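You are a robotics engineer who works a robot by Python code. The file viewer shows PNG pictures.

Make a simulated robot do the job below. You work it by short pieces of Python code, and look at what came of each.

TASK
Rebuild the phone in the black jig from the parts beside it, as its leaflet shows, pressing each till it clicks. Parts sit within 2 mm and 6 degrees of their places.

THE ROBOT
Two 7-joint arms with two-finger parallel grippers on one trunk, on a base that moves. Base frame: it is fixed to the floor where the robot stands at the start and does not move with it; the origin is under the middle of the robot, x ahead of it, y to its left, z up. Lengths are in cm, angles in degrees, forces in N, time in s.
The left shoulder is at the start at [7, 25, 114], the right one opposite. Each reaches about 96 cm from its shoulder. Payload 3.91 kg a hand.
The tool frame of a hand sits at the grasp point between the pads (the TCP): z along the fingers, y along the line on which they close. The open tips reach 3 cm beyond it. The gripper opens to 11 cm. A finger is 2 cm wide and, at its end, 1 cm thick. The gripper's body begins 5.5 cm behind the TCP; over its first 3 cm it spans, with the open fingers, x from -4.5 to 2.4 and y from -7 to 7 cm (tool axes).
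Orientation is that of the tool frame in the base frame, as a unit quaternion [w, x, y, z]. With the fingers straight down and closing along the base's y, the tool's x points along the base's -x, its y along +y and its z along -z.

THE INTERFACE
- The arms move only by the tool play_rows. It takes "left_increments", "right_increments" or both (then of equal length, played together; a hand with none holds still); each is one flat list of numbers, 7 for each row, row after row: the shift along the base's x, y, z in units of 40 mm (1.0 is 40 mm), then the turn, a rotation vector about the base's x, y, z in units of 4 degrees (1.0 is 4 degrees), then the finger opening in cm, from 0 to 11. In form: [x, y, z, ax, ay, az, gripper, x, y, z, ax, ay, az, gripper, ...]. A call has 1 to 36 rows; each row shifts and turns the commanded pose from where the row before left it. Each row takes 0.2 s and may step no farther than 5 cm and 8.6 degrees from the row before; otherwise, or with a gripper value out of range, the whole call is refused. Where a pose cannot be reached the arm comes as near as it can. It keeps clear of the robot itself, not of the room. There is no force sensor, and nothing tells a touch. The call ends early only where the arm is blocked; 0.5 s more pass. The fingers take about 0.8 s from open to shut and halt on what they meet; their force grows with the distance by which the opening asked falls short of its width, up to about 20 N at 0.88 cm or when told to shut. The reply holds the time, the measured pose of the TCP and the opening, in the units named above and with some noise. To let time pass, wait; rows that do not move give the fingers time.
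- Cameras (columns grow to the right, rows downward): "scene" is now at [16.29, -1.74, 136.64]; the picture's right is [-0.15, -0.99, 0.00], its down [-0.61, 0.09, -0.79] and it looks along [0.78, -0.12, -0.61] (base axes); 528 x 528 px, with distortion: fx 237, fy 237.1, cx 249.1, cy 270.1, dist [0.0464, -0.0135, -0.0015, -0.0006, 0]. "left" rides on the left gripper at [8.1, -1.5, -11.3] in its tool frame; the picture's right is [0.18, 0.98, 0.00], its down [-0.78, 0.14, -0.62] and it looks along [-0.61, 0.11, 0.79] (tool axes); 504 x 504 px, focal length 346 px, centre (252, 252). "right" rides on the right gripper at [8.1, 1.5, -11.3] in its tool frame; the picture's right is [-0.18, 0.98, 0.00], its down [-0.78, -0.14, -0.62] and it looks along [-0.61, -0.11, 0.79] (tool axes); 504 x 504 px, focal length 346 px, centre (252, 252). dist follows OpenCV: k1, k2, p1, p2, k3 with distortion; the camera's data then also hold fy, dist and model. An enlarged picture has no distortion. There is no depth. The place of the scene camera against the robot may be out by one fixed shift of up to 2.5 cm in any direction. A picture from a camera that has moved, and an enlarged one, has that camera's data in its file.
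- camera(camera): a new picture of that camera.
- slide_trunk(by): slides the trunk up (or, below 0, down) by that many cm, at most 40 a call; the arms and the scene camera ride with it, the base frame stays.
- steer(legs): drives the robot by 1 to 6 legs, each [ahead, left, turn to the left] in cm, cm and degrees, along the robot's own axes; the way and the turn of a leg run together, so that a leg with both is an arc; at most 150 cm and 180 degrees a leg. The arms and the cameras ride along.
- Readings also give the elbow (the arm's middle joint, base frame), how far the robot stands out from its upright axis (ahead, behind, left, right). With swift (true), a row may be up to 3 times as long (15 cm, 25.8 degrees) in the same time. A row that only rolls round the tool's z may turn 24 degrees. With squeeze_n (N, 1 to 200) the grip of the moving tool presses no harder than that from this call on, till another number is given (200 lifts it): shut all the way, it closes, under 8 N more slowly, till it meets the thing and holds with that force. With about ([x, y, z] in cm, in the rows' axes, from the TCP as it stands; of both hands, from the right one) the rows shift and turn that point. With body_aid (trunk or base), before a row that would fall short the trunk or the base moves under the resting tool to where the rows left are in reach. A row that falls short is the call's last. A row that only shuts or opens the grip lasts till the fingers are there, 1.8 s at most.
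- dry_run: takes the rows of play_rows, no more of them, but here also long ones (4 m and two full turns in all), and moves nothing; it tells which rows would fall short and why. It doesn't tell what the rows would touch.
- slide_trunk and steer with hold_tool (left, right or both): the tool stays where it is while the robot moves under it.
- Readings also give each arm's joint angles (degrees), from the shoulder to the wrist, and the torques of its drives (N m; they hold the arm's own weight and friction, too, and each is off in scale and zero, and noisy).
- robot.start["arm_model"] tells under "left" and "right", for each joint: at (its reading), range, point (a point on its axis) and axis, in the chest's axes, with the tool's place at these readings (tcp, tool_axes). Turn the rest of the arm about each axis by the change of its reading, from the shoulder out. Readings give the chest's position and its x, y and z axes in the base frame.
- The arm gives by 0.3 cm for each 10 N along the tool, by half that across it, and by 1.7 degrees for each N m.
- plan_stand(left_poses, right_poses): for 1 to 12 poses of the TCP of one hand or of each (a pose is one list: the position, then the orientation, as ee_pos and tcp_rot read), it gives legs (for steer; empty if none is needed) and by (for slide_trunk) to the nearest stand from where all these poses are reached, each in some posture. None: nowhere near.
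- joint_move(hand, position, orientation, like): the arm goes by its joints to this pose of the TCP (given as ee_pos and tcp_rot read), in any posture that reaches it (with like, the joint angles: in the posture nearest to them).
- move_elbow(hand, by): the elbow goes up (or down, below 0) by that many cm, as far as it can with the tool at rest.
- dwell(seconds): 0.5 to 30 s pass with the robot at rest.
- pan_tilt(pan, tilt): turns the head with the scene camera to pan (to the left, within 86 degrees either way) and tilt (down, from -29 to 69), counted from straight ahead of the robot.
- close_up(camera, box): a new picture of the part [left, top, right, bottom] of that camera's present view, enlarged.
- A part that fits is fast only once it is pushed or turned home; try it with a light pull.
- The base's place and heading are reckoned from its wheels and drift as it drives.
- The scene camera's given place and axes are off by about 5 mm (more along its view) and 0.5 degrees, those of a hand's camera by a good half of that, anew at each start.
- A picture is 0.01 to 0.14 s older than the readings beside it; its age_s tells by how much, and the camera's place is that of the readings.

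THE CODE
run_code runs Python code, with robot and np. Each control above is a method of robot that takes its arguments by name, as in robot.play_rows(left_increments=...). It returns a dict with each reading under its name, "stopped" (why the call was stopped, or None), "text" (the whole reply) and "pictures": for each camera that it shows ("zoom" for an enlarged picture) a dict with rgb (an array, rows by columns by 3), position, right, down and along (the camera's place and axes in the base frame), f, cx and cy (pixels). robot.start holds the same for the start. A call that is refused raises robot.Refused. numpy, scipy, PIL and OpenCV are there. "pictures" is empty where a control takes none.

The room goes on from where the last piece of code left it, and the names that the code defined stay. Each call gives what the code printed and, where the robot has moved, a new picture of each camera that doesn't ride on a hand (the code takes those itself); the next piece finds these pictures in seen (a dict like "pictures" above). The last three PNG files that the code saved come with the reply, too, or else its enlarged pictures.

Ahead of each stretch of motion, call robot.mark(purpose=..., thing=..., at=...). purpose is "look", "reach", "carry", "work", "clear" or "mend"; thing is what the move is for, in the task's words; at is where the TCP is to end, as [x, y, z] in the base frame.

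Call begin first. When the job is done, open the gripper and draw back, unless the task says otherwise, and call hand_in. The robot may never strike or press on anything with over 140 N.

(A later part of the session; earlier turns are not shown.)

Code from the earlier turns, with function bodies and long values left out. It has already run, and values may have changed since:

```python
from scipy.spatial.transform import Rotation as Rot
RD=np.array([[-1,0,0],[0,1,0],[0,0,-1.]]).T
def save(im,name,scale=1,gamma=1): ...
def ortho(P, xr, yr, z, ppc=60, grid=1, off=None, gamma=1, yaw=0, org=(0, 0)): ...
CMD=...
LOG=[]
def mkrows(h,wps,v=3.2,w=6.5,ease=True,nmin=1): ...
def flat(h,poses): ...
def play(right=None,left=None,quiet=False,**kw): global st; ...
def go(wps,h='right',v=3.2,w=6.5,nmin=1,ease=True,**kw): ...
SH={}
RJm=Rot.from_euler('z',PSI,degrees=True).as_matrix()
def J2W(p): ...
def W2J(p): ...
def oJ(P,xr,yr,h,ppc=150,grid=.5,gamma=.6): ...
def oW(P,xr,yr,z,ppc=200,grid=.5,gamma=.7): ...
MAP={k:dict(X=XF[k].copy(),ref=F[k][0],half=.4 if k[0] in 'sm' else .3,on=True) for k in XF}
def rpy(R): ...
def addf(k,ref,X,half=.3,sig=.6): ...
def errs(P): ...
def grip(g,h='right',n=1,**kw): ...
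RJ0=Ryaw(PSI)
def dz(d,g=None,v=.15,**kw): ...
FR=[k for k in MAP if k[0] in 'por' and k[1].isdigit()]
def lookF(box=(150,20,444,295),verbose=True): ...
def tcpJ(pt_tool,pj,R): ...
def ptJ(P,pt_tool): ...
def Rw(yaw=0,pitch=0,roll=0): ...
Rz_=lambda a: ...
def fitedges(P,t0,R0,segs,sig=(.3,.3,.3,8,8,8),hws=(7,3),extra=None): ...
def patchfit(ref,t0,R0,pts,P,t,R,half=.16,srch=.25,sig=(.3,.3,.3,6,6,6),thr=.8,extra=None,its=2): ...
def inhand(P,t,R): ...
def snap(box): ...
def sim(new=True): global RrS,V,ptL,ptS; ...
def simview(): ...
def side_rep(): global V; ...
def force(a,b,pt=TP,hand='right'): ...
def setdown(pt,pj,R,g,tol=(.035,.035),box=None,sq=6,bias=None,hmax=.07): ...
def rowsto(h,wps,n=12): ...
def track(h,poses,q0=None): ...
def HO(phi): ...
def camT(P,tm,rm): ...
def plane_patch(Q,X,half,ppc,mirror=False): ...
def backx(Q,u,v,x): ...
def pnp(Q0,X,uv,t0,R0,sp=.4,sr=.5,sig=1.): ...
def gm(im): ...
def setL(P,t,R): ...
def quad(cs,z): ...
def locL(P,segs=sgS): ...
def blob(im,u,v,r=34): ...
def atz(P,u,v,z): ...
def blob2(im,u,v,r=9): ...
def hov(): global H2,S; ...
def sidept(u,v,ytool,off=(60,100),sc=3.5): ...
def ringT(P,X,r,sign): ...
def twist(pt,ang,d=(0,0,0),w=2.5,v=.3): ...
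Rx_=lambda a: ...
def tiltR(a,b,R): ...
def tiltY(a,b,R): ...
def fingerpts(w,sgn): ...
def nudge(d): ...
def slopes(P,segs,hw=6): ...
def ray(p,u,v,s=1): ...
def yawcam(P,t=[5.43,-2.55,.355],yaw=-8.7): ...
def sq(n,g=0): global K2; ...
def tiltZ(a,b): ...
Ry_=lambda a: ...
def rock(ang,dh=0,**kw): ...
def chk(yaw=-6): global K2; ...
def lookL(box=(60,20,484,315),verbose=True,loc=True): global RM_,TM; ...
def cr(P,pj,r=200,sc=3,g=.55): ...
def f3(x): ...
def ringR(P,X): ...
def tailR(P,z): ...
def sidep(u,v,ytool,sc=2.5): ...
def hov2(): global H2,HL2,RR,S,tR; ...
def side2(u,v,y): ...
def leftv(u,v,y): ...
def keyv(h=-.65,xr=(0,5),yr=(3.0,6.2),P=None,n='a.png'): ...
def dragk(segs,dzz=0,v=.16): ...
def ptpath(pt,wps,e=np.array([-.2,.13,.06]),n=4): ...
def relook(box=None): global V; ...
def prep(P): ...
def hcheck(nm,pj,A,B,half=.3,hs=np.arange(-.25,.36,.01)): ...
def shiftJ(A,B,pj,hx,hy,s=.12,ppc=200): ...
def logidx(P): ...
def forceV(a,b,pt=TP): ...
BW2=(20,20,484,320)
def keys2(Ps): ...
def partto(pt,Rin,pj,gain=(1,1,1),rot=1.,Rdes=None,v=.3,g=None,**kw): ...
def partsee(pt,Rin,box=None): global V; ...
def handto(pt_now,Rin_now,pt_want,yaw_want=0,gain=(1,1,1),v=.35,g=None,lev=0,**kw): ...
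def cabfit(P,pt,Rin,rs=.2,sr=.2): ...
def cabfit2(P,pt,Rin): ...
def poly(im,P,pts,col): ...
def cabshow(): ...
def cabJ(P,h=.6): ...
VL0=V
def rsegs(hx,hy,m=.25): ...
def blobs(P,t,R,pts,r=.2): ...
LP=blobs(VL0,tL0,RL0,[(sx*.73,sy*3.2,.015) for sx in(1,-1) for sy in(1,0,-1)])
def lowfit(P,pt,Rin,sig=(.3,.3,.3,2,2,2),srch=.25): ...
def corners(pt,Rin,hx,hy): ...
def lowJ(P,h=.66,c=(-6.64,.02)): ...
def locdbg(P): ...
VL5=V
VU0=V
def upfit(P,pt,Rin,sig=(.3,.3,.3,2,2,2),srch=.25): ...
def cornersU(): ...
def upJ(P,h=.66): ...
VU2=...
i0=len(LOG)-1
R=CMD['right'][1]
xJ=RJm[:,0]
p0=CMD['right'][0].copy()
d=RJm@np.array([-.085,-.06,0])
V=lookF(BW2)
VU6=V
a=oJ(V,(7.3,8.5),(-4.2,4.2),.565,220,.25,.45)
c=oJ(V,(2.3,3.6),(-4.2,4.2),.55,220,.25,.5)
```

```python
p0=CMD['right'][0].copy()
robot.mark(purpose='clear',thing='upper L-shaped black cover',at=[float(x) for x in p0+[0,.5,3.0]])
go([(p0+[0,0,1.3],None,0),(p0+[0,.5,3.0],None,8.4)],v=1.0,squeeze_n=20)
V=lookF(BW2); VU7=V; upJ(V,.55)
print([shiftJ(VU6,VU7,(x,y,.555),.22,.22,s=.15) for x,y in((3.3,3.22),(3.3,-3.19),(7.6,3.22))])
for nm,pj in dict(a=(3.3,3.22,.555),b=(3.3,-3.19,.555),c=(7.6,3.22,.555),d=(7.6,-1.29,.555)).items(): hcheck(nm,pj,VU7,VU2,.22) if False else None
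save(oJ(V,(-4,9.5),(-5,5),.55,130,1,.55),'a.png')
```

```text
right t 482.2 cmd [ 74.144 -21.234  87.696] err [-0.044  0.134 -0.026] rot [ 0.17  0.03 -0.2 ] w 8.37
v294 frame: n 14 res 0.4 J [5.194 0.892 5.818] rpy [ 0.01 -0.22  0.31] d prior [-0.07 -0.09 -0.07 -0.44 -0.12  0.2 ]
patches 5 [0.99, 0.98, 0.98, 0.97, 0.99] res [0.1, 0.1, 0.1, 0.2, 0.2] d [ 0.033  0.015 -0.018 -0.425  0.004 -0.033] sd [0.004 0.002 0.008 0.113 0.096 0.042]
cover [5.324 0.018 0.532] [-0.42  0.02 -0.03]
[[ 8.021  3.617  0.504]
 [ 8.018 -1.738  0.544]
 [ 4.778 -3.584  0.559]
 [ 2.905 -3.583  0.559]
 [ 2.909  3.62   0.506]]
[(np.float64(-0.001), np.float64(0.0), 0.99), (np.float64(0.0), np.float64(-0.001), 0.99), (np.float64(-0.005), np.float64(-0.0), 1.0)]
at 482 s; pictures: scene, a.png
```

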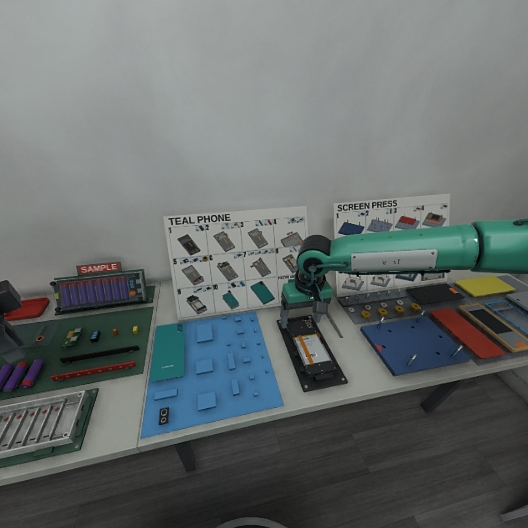

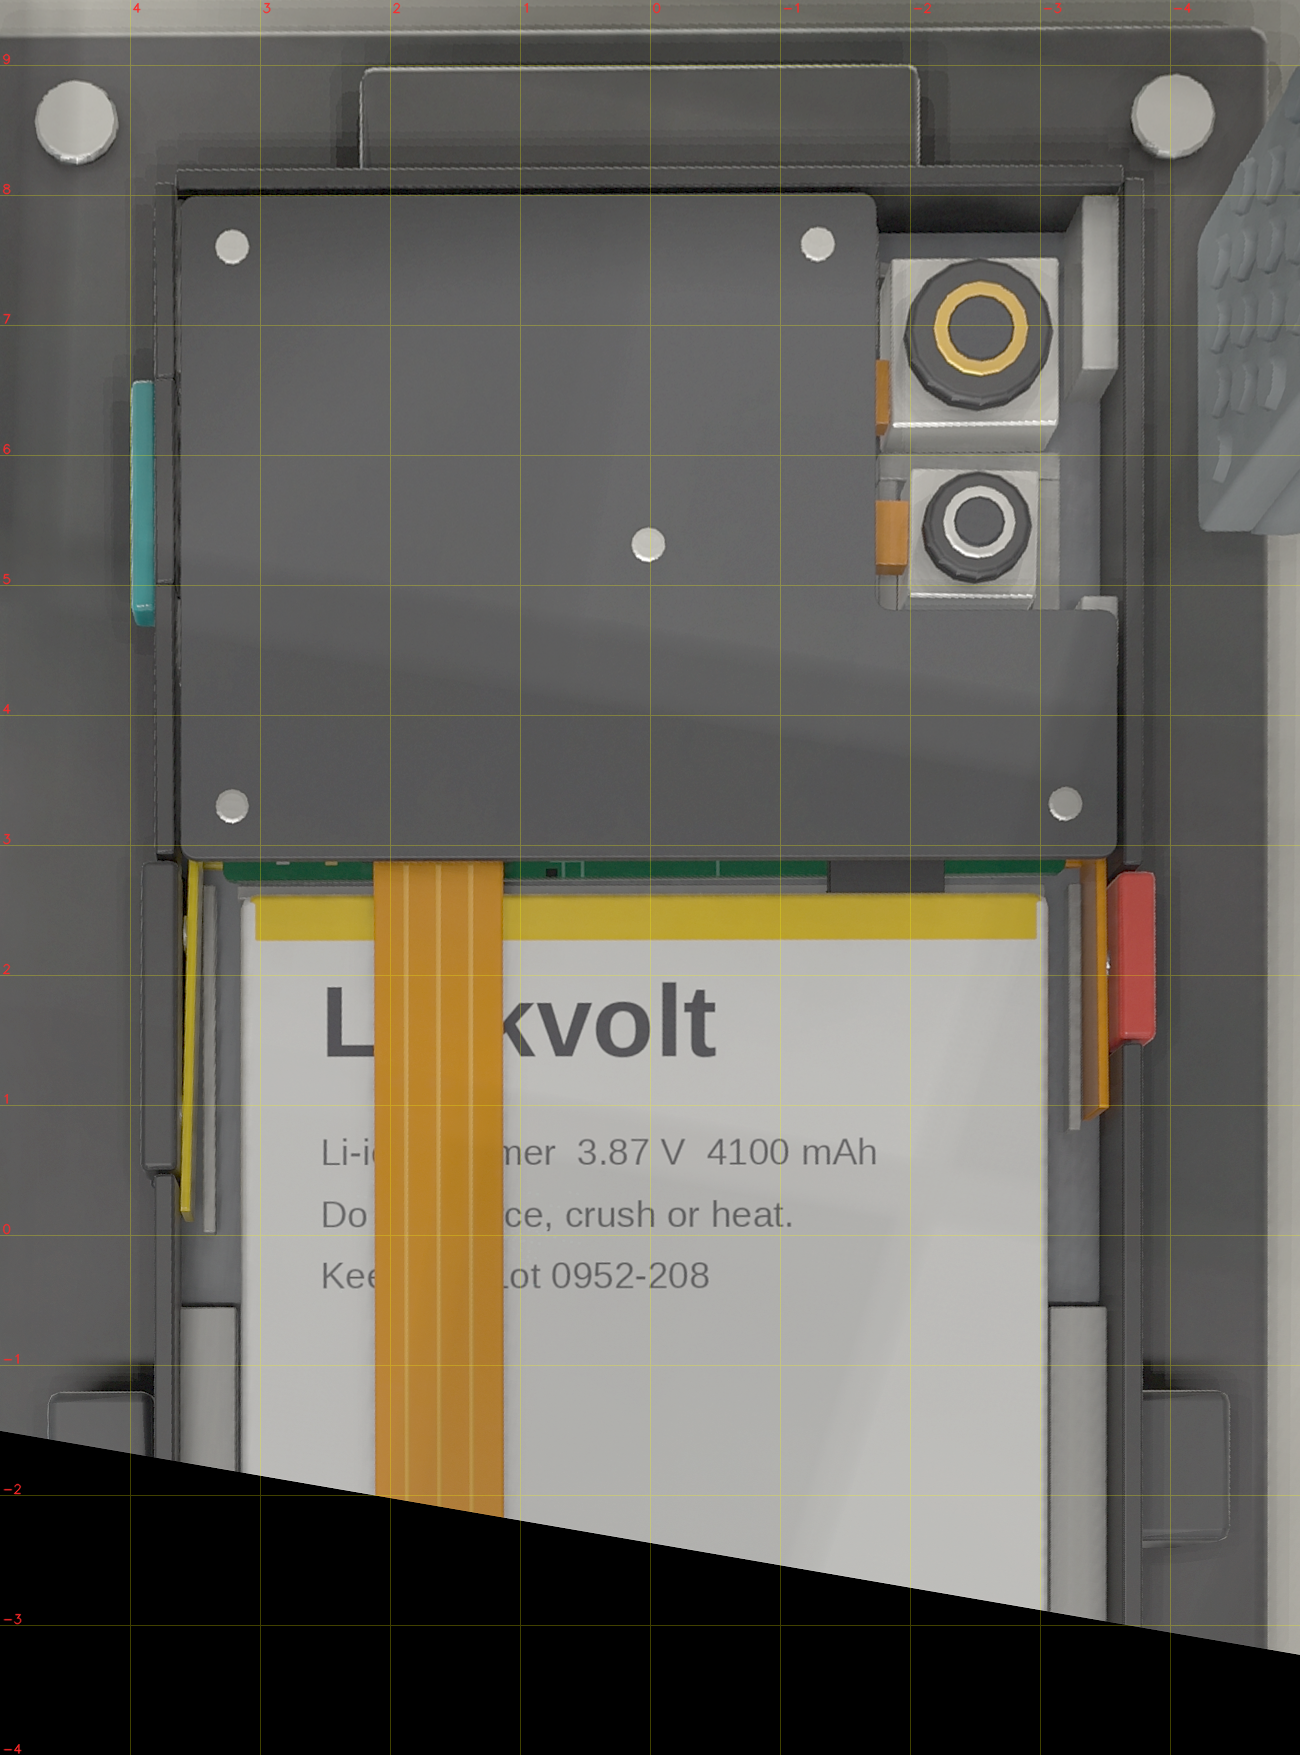

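```python
R=Rw(2.9); p=np.array([72.9+.08,13.66-.04,80.96+3.115+1.2]); p0=CMD['right'][0].copy()
wp=[(p0+(p-p0)*.2+[0,0,.9],None,8.4),(p0+(p-p0)*.88+[0,0,1.5],R,8.4),(p,R,8.4)]
print(robot.dry_run(right_increments=flat('right',mkrows('right',wp)))['text'][:300])
robot.mark(purpose='reach',thing='teal back cover',at=[72.9,13.66,83.87])
go(wp)
BW3=(20,0,484,320)
V=snap(BW3); VK0=V; print(V['T'][0],V['tcp'][0],rpy(V['T'][1]))
save(V['rgb'],'a.png',.65,.7)
```

```text
every row is in reach
right t 485.3 cmd [72.98  13.62  85.275] err [0.04  0.08  0.015] rot [ 0.35 -0.11  0.08] w 8.37
[73.02 13.7  85.29] [73.02 13.7  85.29] [ 0.34 -0.12  2.98]
at 485 s; pictures: scene, a.png
```

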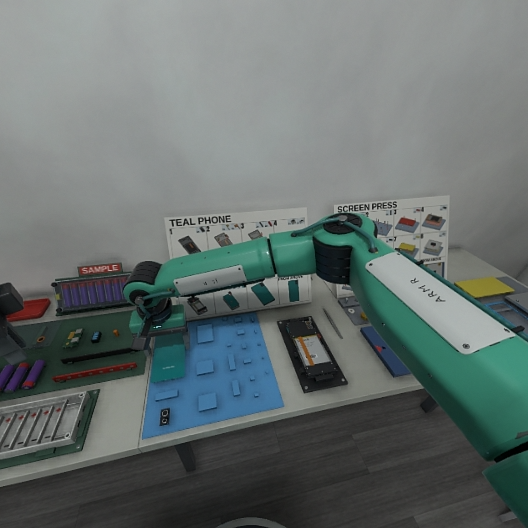

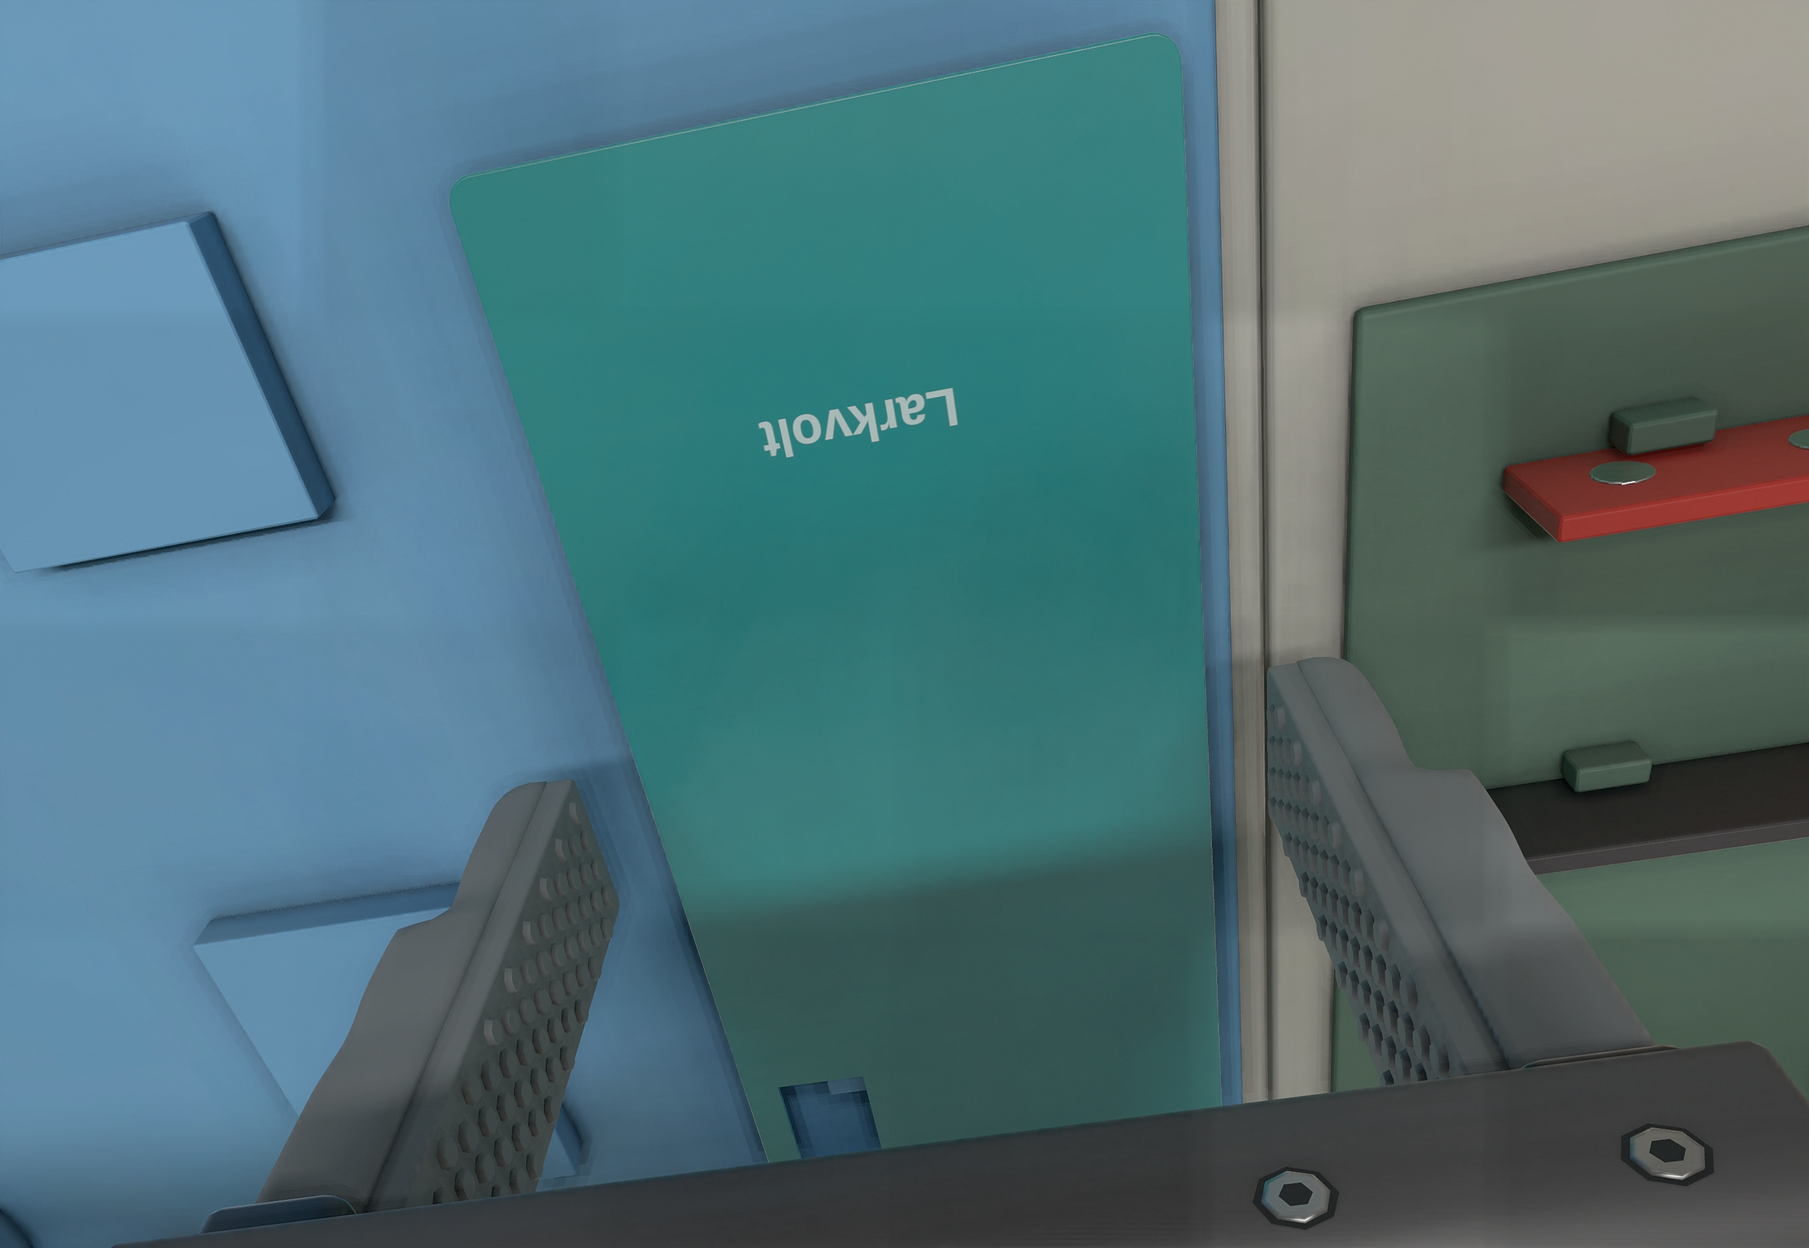

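```python
tK=np.array([73.85,13.75,80.95]); RK=Rz_(2.8)
save(oW(VK0,(65,81),(9,18.5),80.95,110,1,.7),'a.png')
v=VU0; save(np.vstack([oW(VU0,(65.2,66.6),(9.2,12),80.95,400,.25,.6),oW(VL0,(65.2,66.6),(9.2,12),80.95,400,.25,.6)]),'b.png')
```

```text
at 485 s; pictures: a.png, b.png
```

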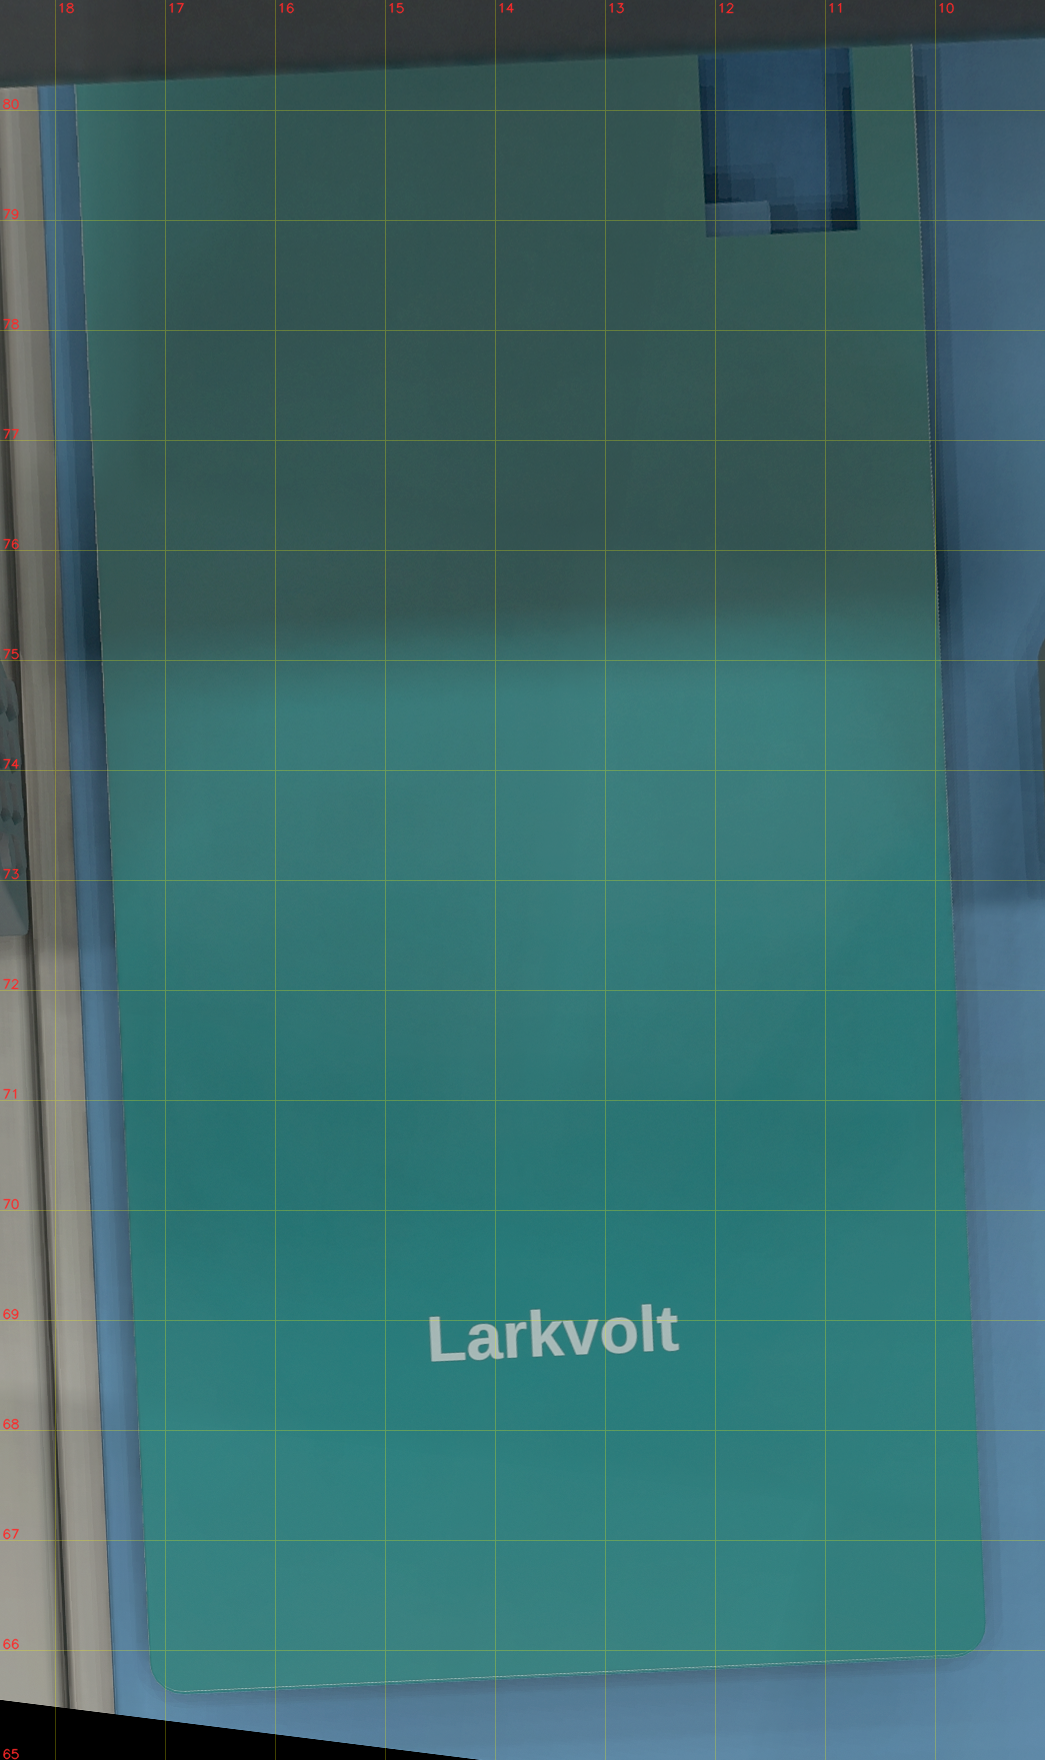

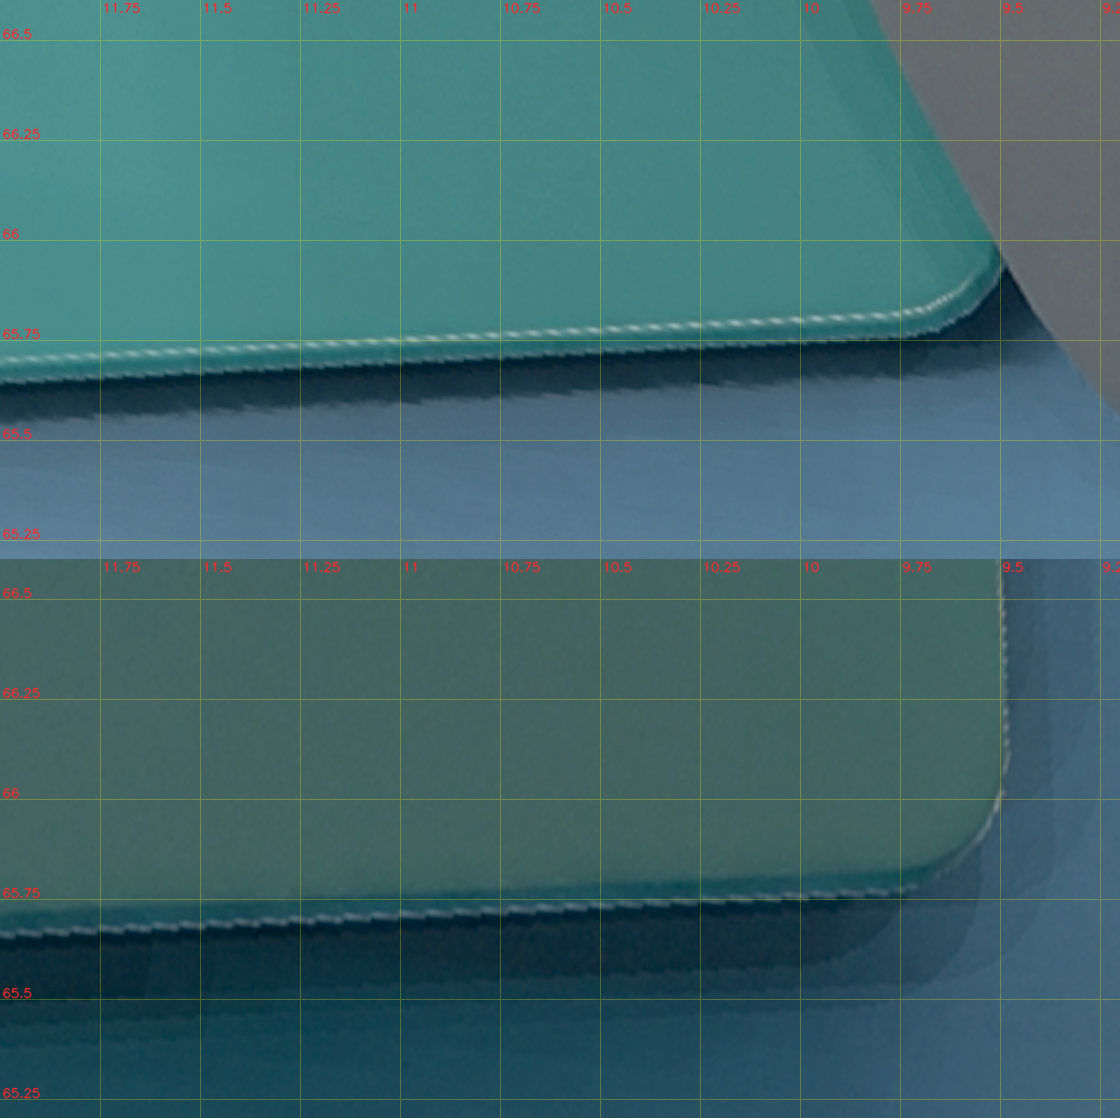

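```python
tK=np.array([73.89,13.73,80.95]); RK=Rz_(2.7)
KS=[((-8.1,-3.3,0),(-8.1,3.3,0)),((-7.5,3.8,0),(-1,3.8,0)),((-1,3.8,0),(6,3.8,0)),((-7.5,-3.8,0),(-1,-3.8,0)),((-1,-3.8,0),(6,-3.8,0))]
tK0,RK0=fitedges(VK0,tK,RK,KS,sig=(.3,.3,.3,.5,.5,2),hws=(14,6,3))
print(tK0,Rot.from_matrix(RK0).as_euler('xyz',degrees=True)); ptK,RinK=inhand(VK0,tK0,RK0)
Q=camT(VK0,(np.array(VK0['position'])-tK0)@RK0,RK0.T@np.stack([VK0['right'],VK0['down'],VK0['along']],1))
save(ortho(Q,(-8.5,7),(-4.2,4.2),0,110,1,gamma=.7),'a.png'); save(ortho(Q,(4.3,6.6),(-4.2,-1.2),0,300,.25,gamma=.6),'b.png')
```

```text
edges d [-0.006 -0.02   0.039  0.058 -0.298  0.029] sd [0.001 0.003 0.005 0.211 0.024 0.006] res 0.25
[73.884 13.71  80.989] [ 0.043 -0.301  2.729]
in hand [-0.854 -0.061  4.303] [-0.3  -0.18 -0.25]
at 485 s; pictures: a.png, b.png
```

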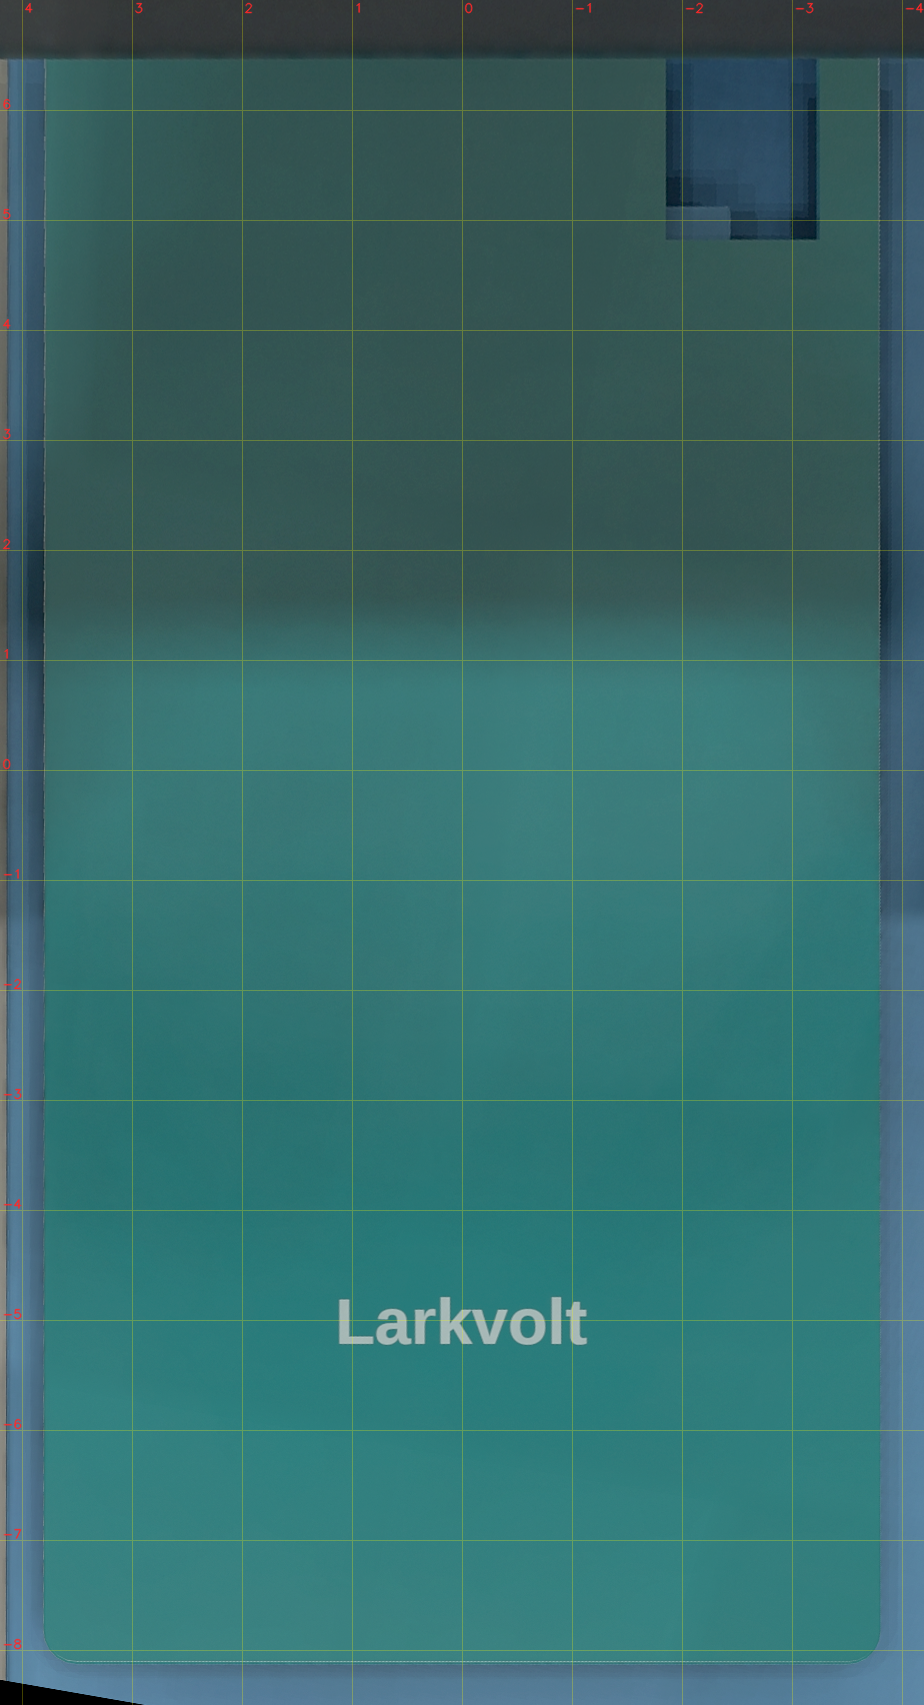

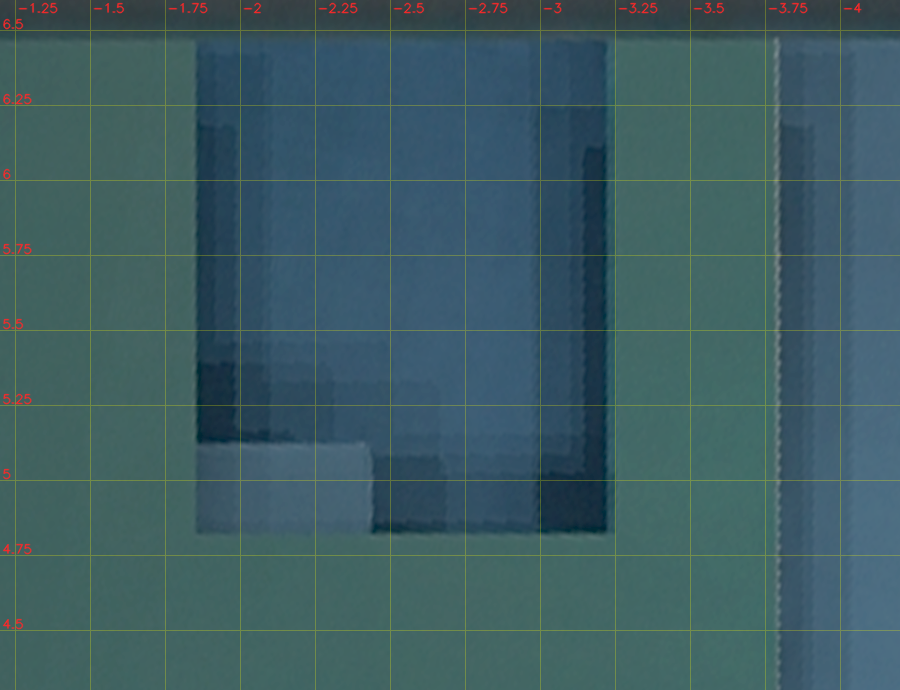

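```python
KS2=[((-8.1,-3.3,0),(-8.1,3.3,0)),((-7.5,3.8,0),(-2.2,3.8,0)),((-7.5,-3.8,0),(-2.2,-3.8,0)),((2.5,3.8,0),(5.5,3.8,0)),((2.5,-3.8,0),(5.5,-3.8,0))]
KP=[(-5.02,.85,0,.35),(-5.02,-.85,0,.35),(-5.02,0,0,.35)]
def backfit(P,pt,Rin,hws=(12,5,3),segs=None):
    tt,RT=P['T']; t1,R1=fitedges(P,tt+RT@pt,RT@Rin,segs or KS2,sig=(.3,.3,.3,.5,1,2),hws=hws); return inhand(P,t1,R1)
handto(ptK,RinK,(-.85,0,2.93),0,g=8.1,v=.5)
V=snap(BW3); tt,RT=V['T']
t1,R1=patchfit(VK0,tK0,RK0,KP,V,tt+RT@np.array([-.85,0,2.93]),RT@RD.T,srch=.3,sig=(.3,.3,.1,.3,.3,.4),thr=.7); ptK,RinK=inhand(V,t1,R1)
ptK,RinK=backfit(V,ptK,RinK)
save(V['rgb'],'a.png',.65,.7)
```

```text
patches 3 [1.0, 1.0, 1.0] res [0.0, 0.0, 0.0] d [-0.003 -0.001  0.032 -0.02   0.024  0.086] sd [0.008 0.012 0.036 0.292 0.292 0.134]
in hand [-0.847 -0.     2.898] [-0.02  0.02  0.09]
edges d [ 0.002 -0.009  0.012 -0.035 -0.205 -0.06 ] sd [0.001 0.003 0.004 0.176 0.019 0.005] res 0.23
in hand [-0.849 -0.009  2.886] [-0.06 -0.18  0.03]
at 487 s; pictures: scene, a.png
```

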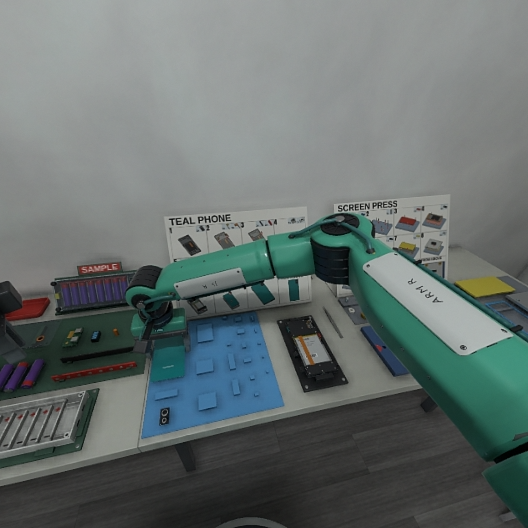

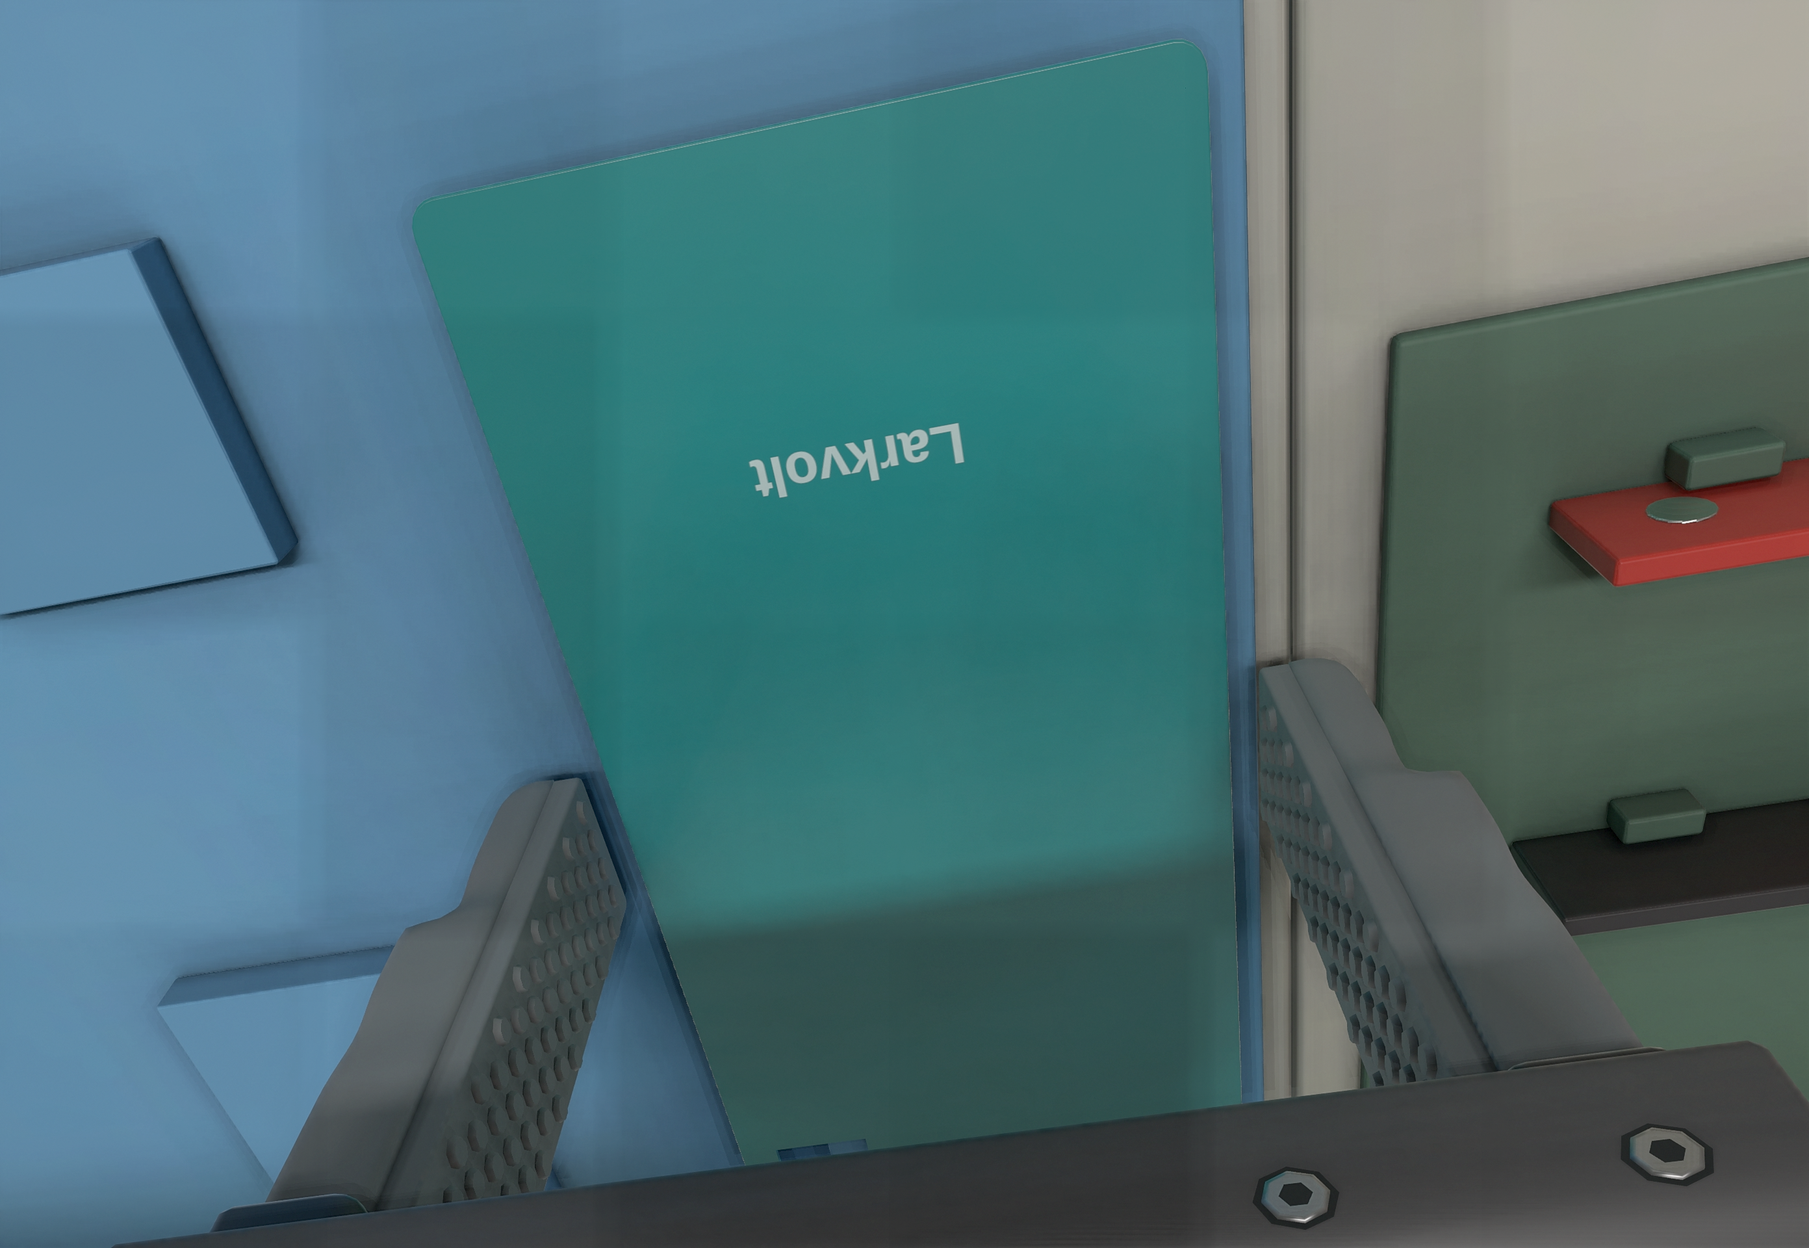

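```python
grip(0,squeeze_n=7); V=snap(BW3); ptK,RinK=backfit(V,ptK,RinK)
ok=2.75<ptK[2]<2.97 and abs(Rot.from_matrix(RD@RinK).as_euler('xyz',degrees=True)).max()<2
tgtK=np.array([.11,.005])
if ok:
    robot.mark(purpose='carry',thing='teal back cover',at=[float(x) for x in J2W(tcpJ(ptK,[tgtK[0],tgtK[1],.84],RJ0))])
    go([(CMD['right'][0]+[0,0,1.2],None,None)],v=.5,squeeze_n=10)
    V=snap(BW3); ptK,RinK=backfit(V,ptK,RinK)
save(V['rgb'],'a.png',.65,.7)
```

```text
right t 488.0 cmd [72.987 13.563 83.902] err [-0.137  0.147 -0.072] rot [-0.11 -0.23  0.1 ] w 7.57
edges d [ 0.052  0.011  0.004 -0.089  0.031 -0.014] sd [0.001 0.003 0.004 0.17  0.019 0.005] res 0.26
in hand [-0.902 -0.001  2.882] [-0.15 -0.14  0.01]
right t 489.0 cmd [72.987 13.563 85.102] err [-0.097  0.117  0.018] rot [-0.11 -0.12  0.1 ] w 7.53
edges d [-0.018  0.057  0.159 -0.05   0.073 -0.01 ] sd [0.    0.002 0.004 0.162 0.018 0.004] res 0.24
in hand [-0.887  0.057  2.723] [-0.2  -0.07  0.  ]
at 489 s; pictures: scene, a.png
```

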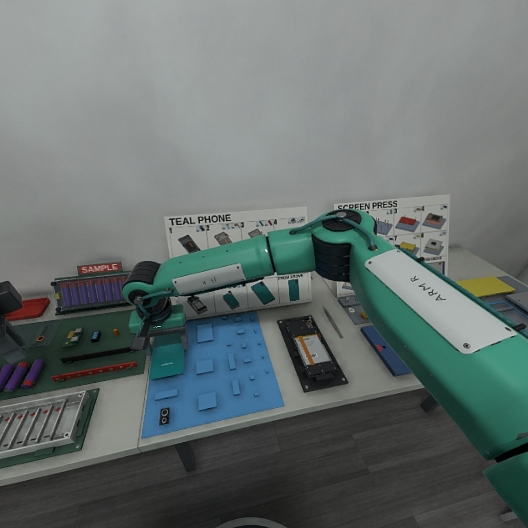

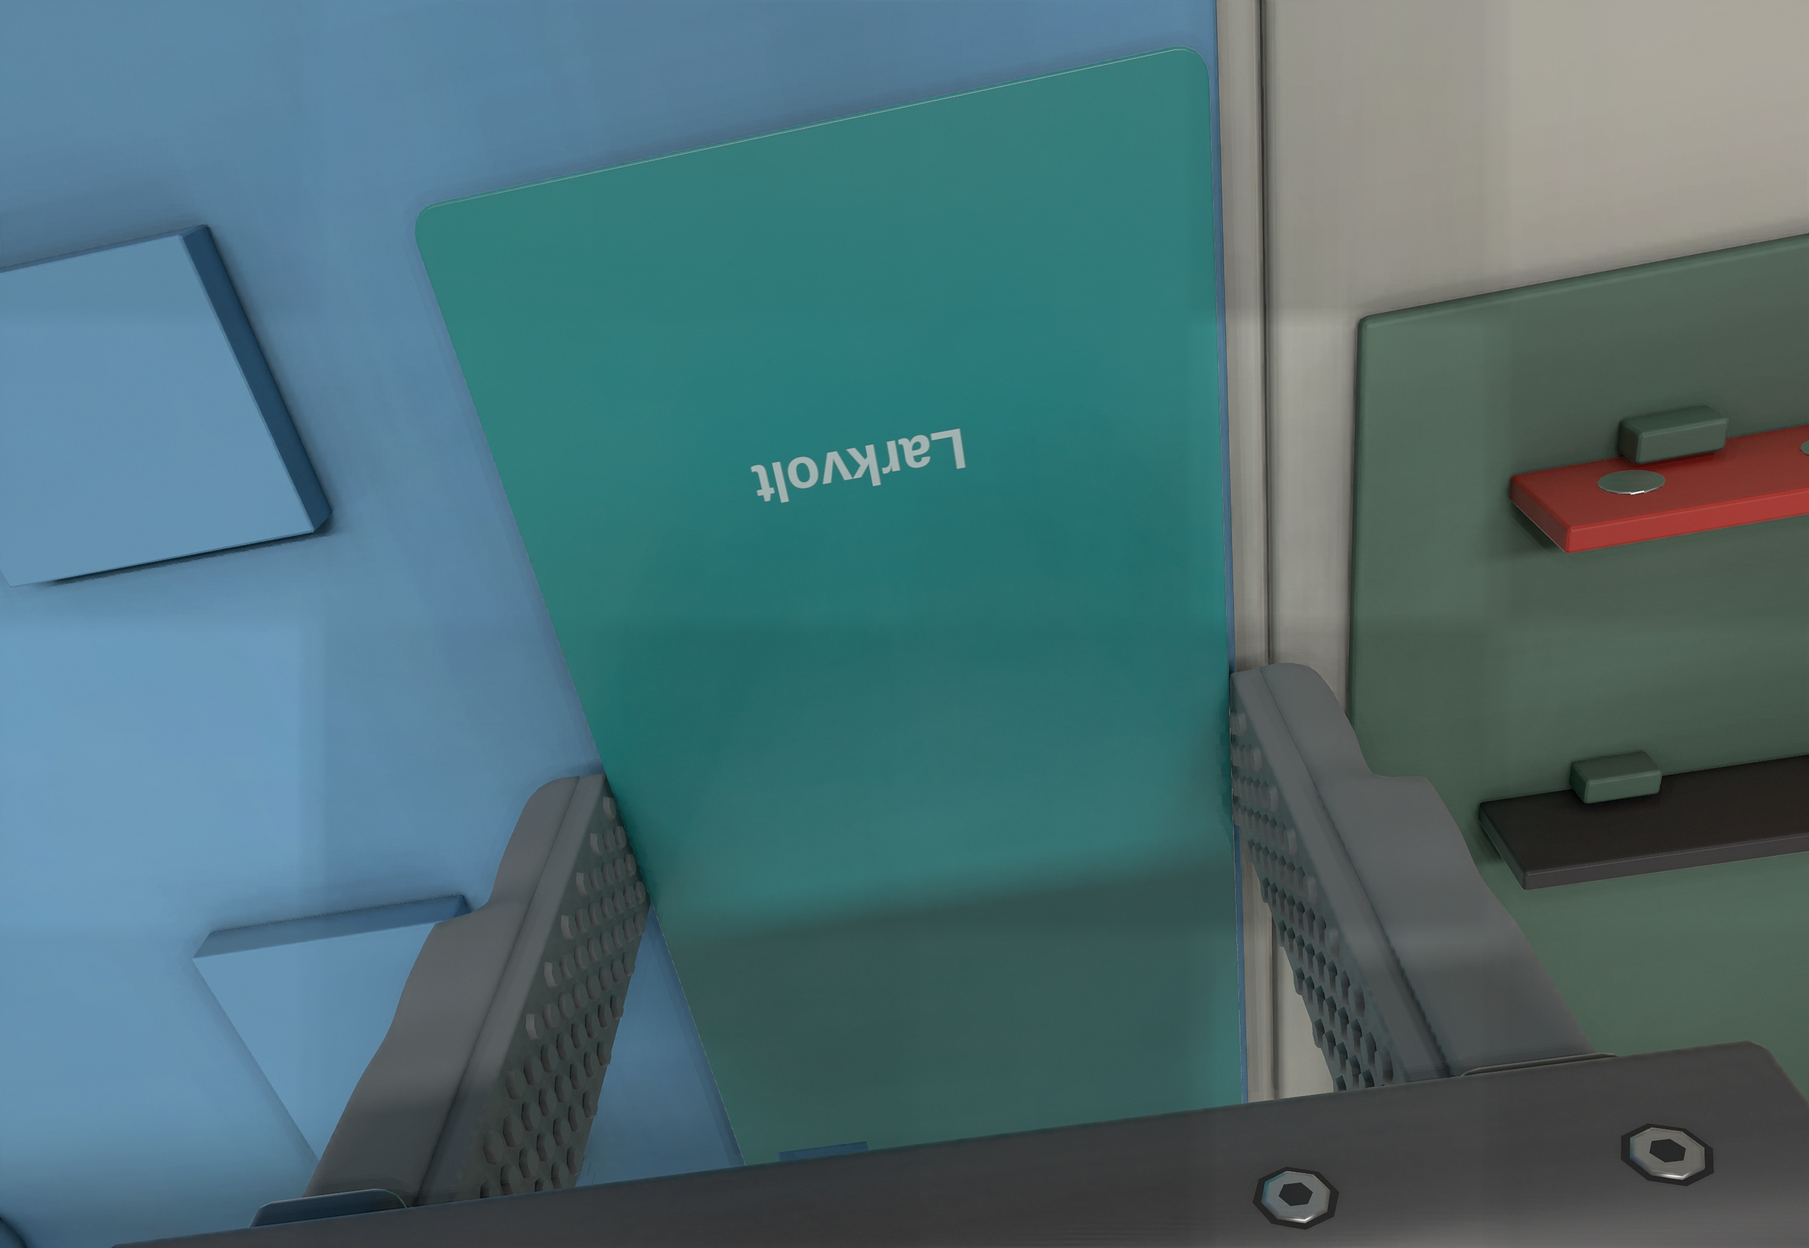

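```python
VKa=SH['v297']; print(VKa['name'],V['name'])
ptK=np.array([-.902,-.001,2.882]); RinK=RD.T@Rot.from_euler('xyz',[-.15,-.14,.01],degrees=True).as_matrix()
tKa,RKa=VKa['T'][0]+VKa['T'][1]@ptK,VKa['T'][1]@RinK
KP2=KP+[(-7.95,3.6,0,.25),(-7.95,-3.6,0,.25)]
def backpatch(P,pt,Rin,pts=KP):
    tt,RT=P['T']; t1,R1=patchfit(VKa,tKa,RKa,pts,P,tt+RT@pt,RT@Rin,srch=.15,sig=(.3,.3,.1,.3,.5,.5),thr=.7); return inhand(P,t1,R1)
p_,R_=backpatch(V,ptK,RinK,KP2)
# landmarks on the lower cover, and the jig
for k in FR:
    x,y,h=W2J(MAP[k]['X'])
    if (x<-5.4 and abs(y)<3.55) or (x>2.9 and k not in('z1','z7')): MAP[k]['on']=False
tLf,RLf=lowJ(VL5,.55)
for i,c in enumerate(LP):
    if i in(3,4,5,1): addf('L%d'%i,VL5['name'],tLf+RLf@c,.22); FR.append('L%d'%i)
if np.abs(p_-ptK).max()<.04:
    R=RJm@Rz_(-.25)@(RD@RinK).T@RD; print(rpy(RJm.T@R))
    p=J2W(tcpJ(ptK,[tgtK[0]+1.1,tgtK[1]+.9,1.9],R))-np.array([-.12,.02,.0]); p0=CMD['right'][0].copy()
    go([(p0+(p-p0)*.1+[0,0,2.0],None,None),(p0+(p-p0)*.88+[0,0,1.0],R,None),(p,R,None)],v=2.6)
    V=lookF(BW3); VK1=V; backpatch(V,ptK,RinK); print(ptJ(V,ptK),Rot.from_matrix(RJm.T@V['T'][1]@RinK).as_euler('xyz',degrees=True)); locdbg(V)
save(V['rgb'],'a.png',.65,.7)
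```

```text
v297 v298
patches 5 [1.0, 1.0, 1.0, 0.93, 0.99] res [0.1, 0.0, 0.0, 0.1, 0.1] d [ 0.001 -0.     0.005 -0.088 -0.113 -0.003] sd [0.002 0.003 0.019 0.194 0.172 0.036]
in hand [-0.903 -0.002  2.877] [-0.24 -0.25  0.01]
patches 5 [0.74, 0.99, 0.08, 0.98, 0.99, 0.98] res [0.3, 0.1, 0.4, 0.3, 0.1] d [-0.001 -0.005 -0.021 -0.125 -0.13   0.214] sd [0.005 0.002 0.011 0.23  0.243 0.109]
cover [-6.642  0.015  0.529] [-0.13 -0.12  0.21]
[[-5.532  3.614  0.523]
 [-5.506 -3.576  0.54 ]
 [-7.751 -3.584  0.535]
 [-7.777  3.606  0.518]]
[ 0.15  0.14 -0.26]
right t 492.7 cmd [ 69.277 -21.448  86.564] err [-0.107  0.118 -0.024] rot [-0.26 -0.26  0.25] w 7.53
v299 frame: n 2 res 0.0 J [0.375 1.038 4.752] rpy [-0.04 -0.22  0.05] d prior [ 0.04  0.04 -0.01  0.08 -0.1   0.06]
patches 3 [0.99, 1.0, 1.0] res [0.0, 0.0, 0.0] d [0.    0.001 0.001 0.001 0.002 0.008] sd [0.009 0.012 0.046 0.293 0.462 0.137]
in hand [-0.902 -0.     2.881] [-0.15 -0.14  0.02]
[1.287 1.036 1.873] [-0.192 -0.355  0.064]
L4 [-7.369  0.014  0.542] 0.98 [ 0. -0.  0.]
L5 [-7.359 -3.183  0.55 ] 0.98 [ 0. -0.  0.]
at 493 s; pictures: scene, a.png
```

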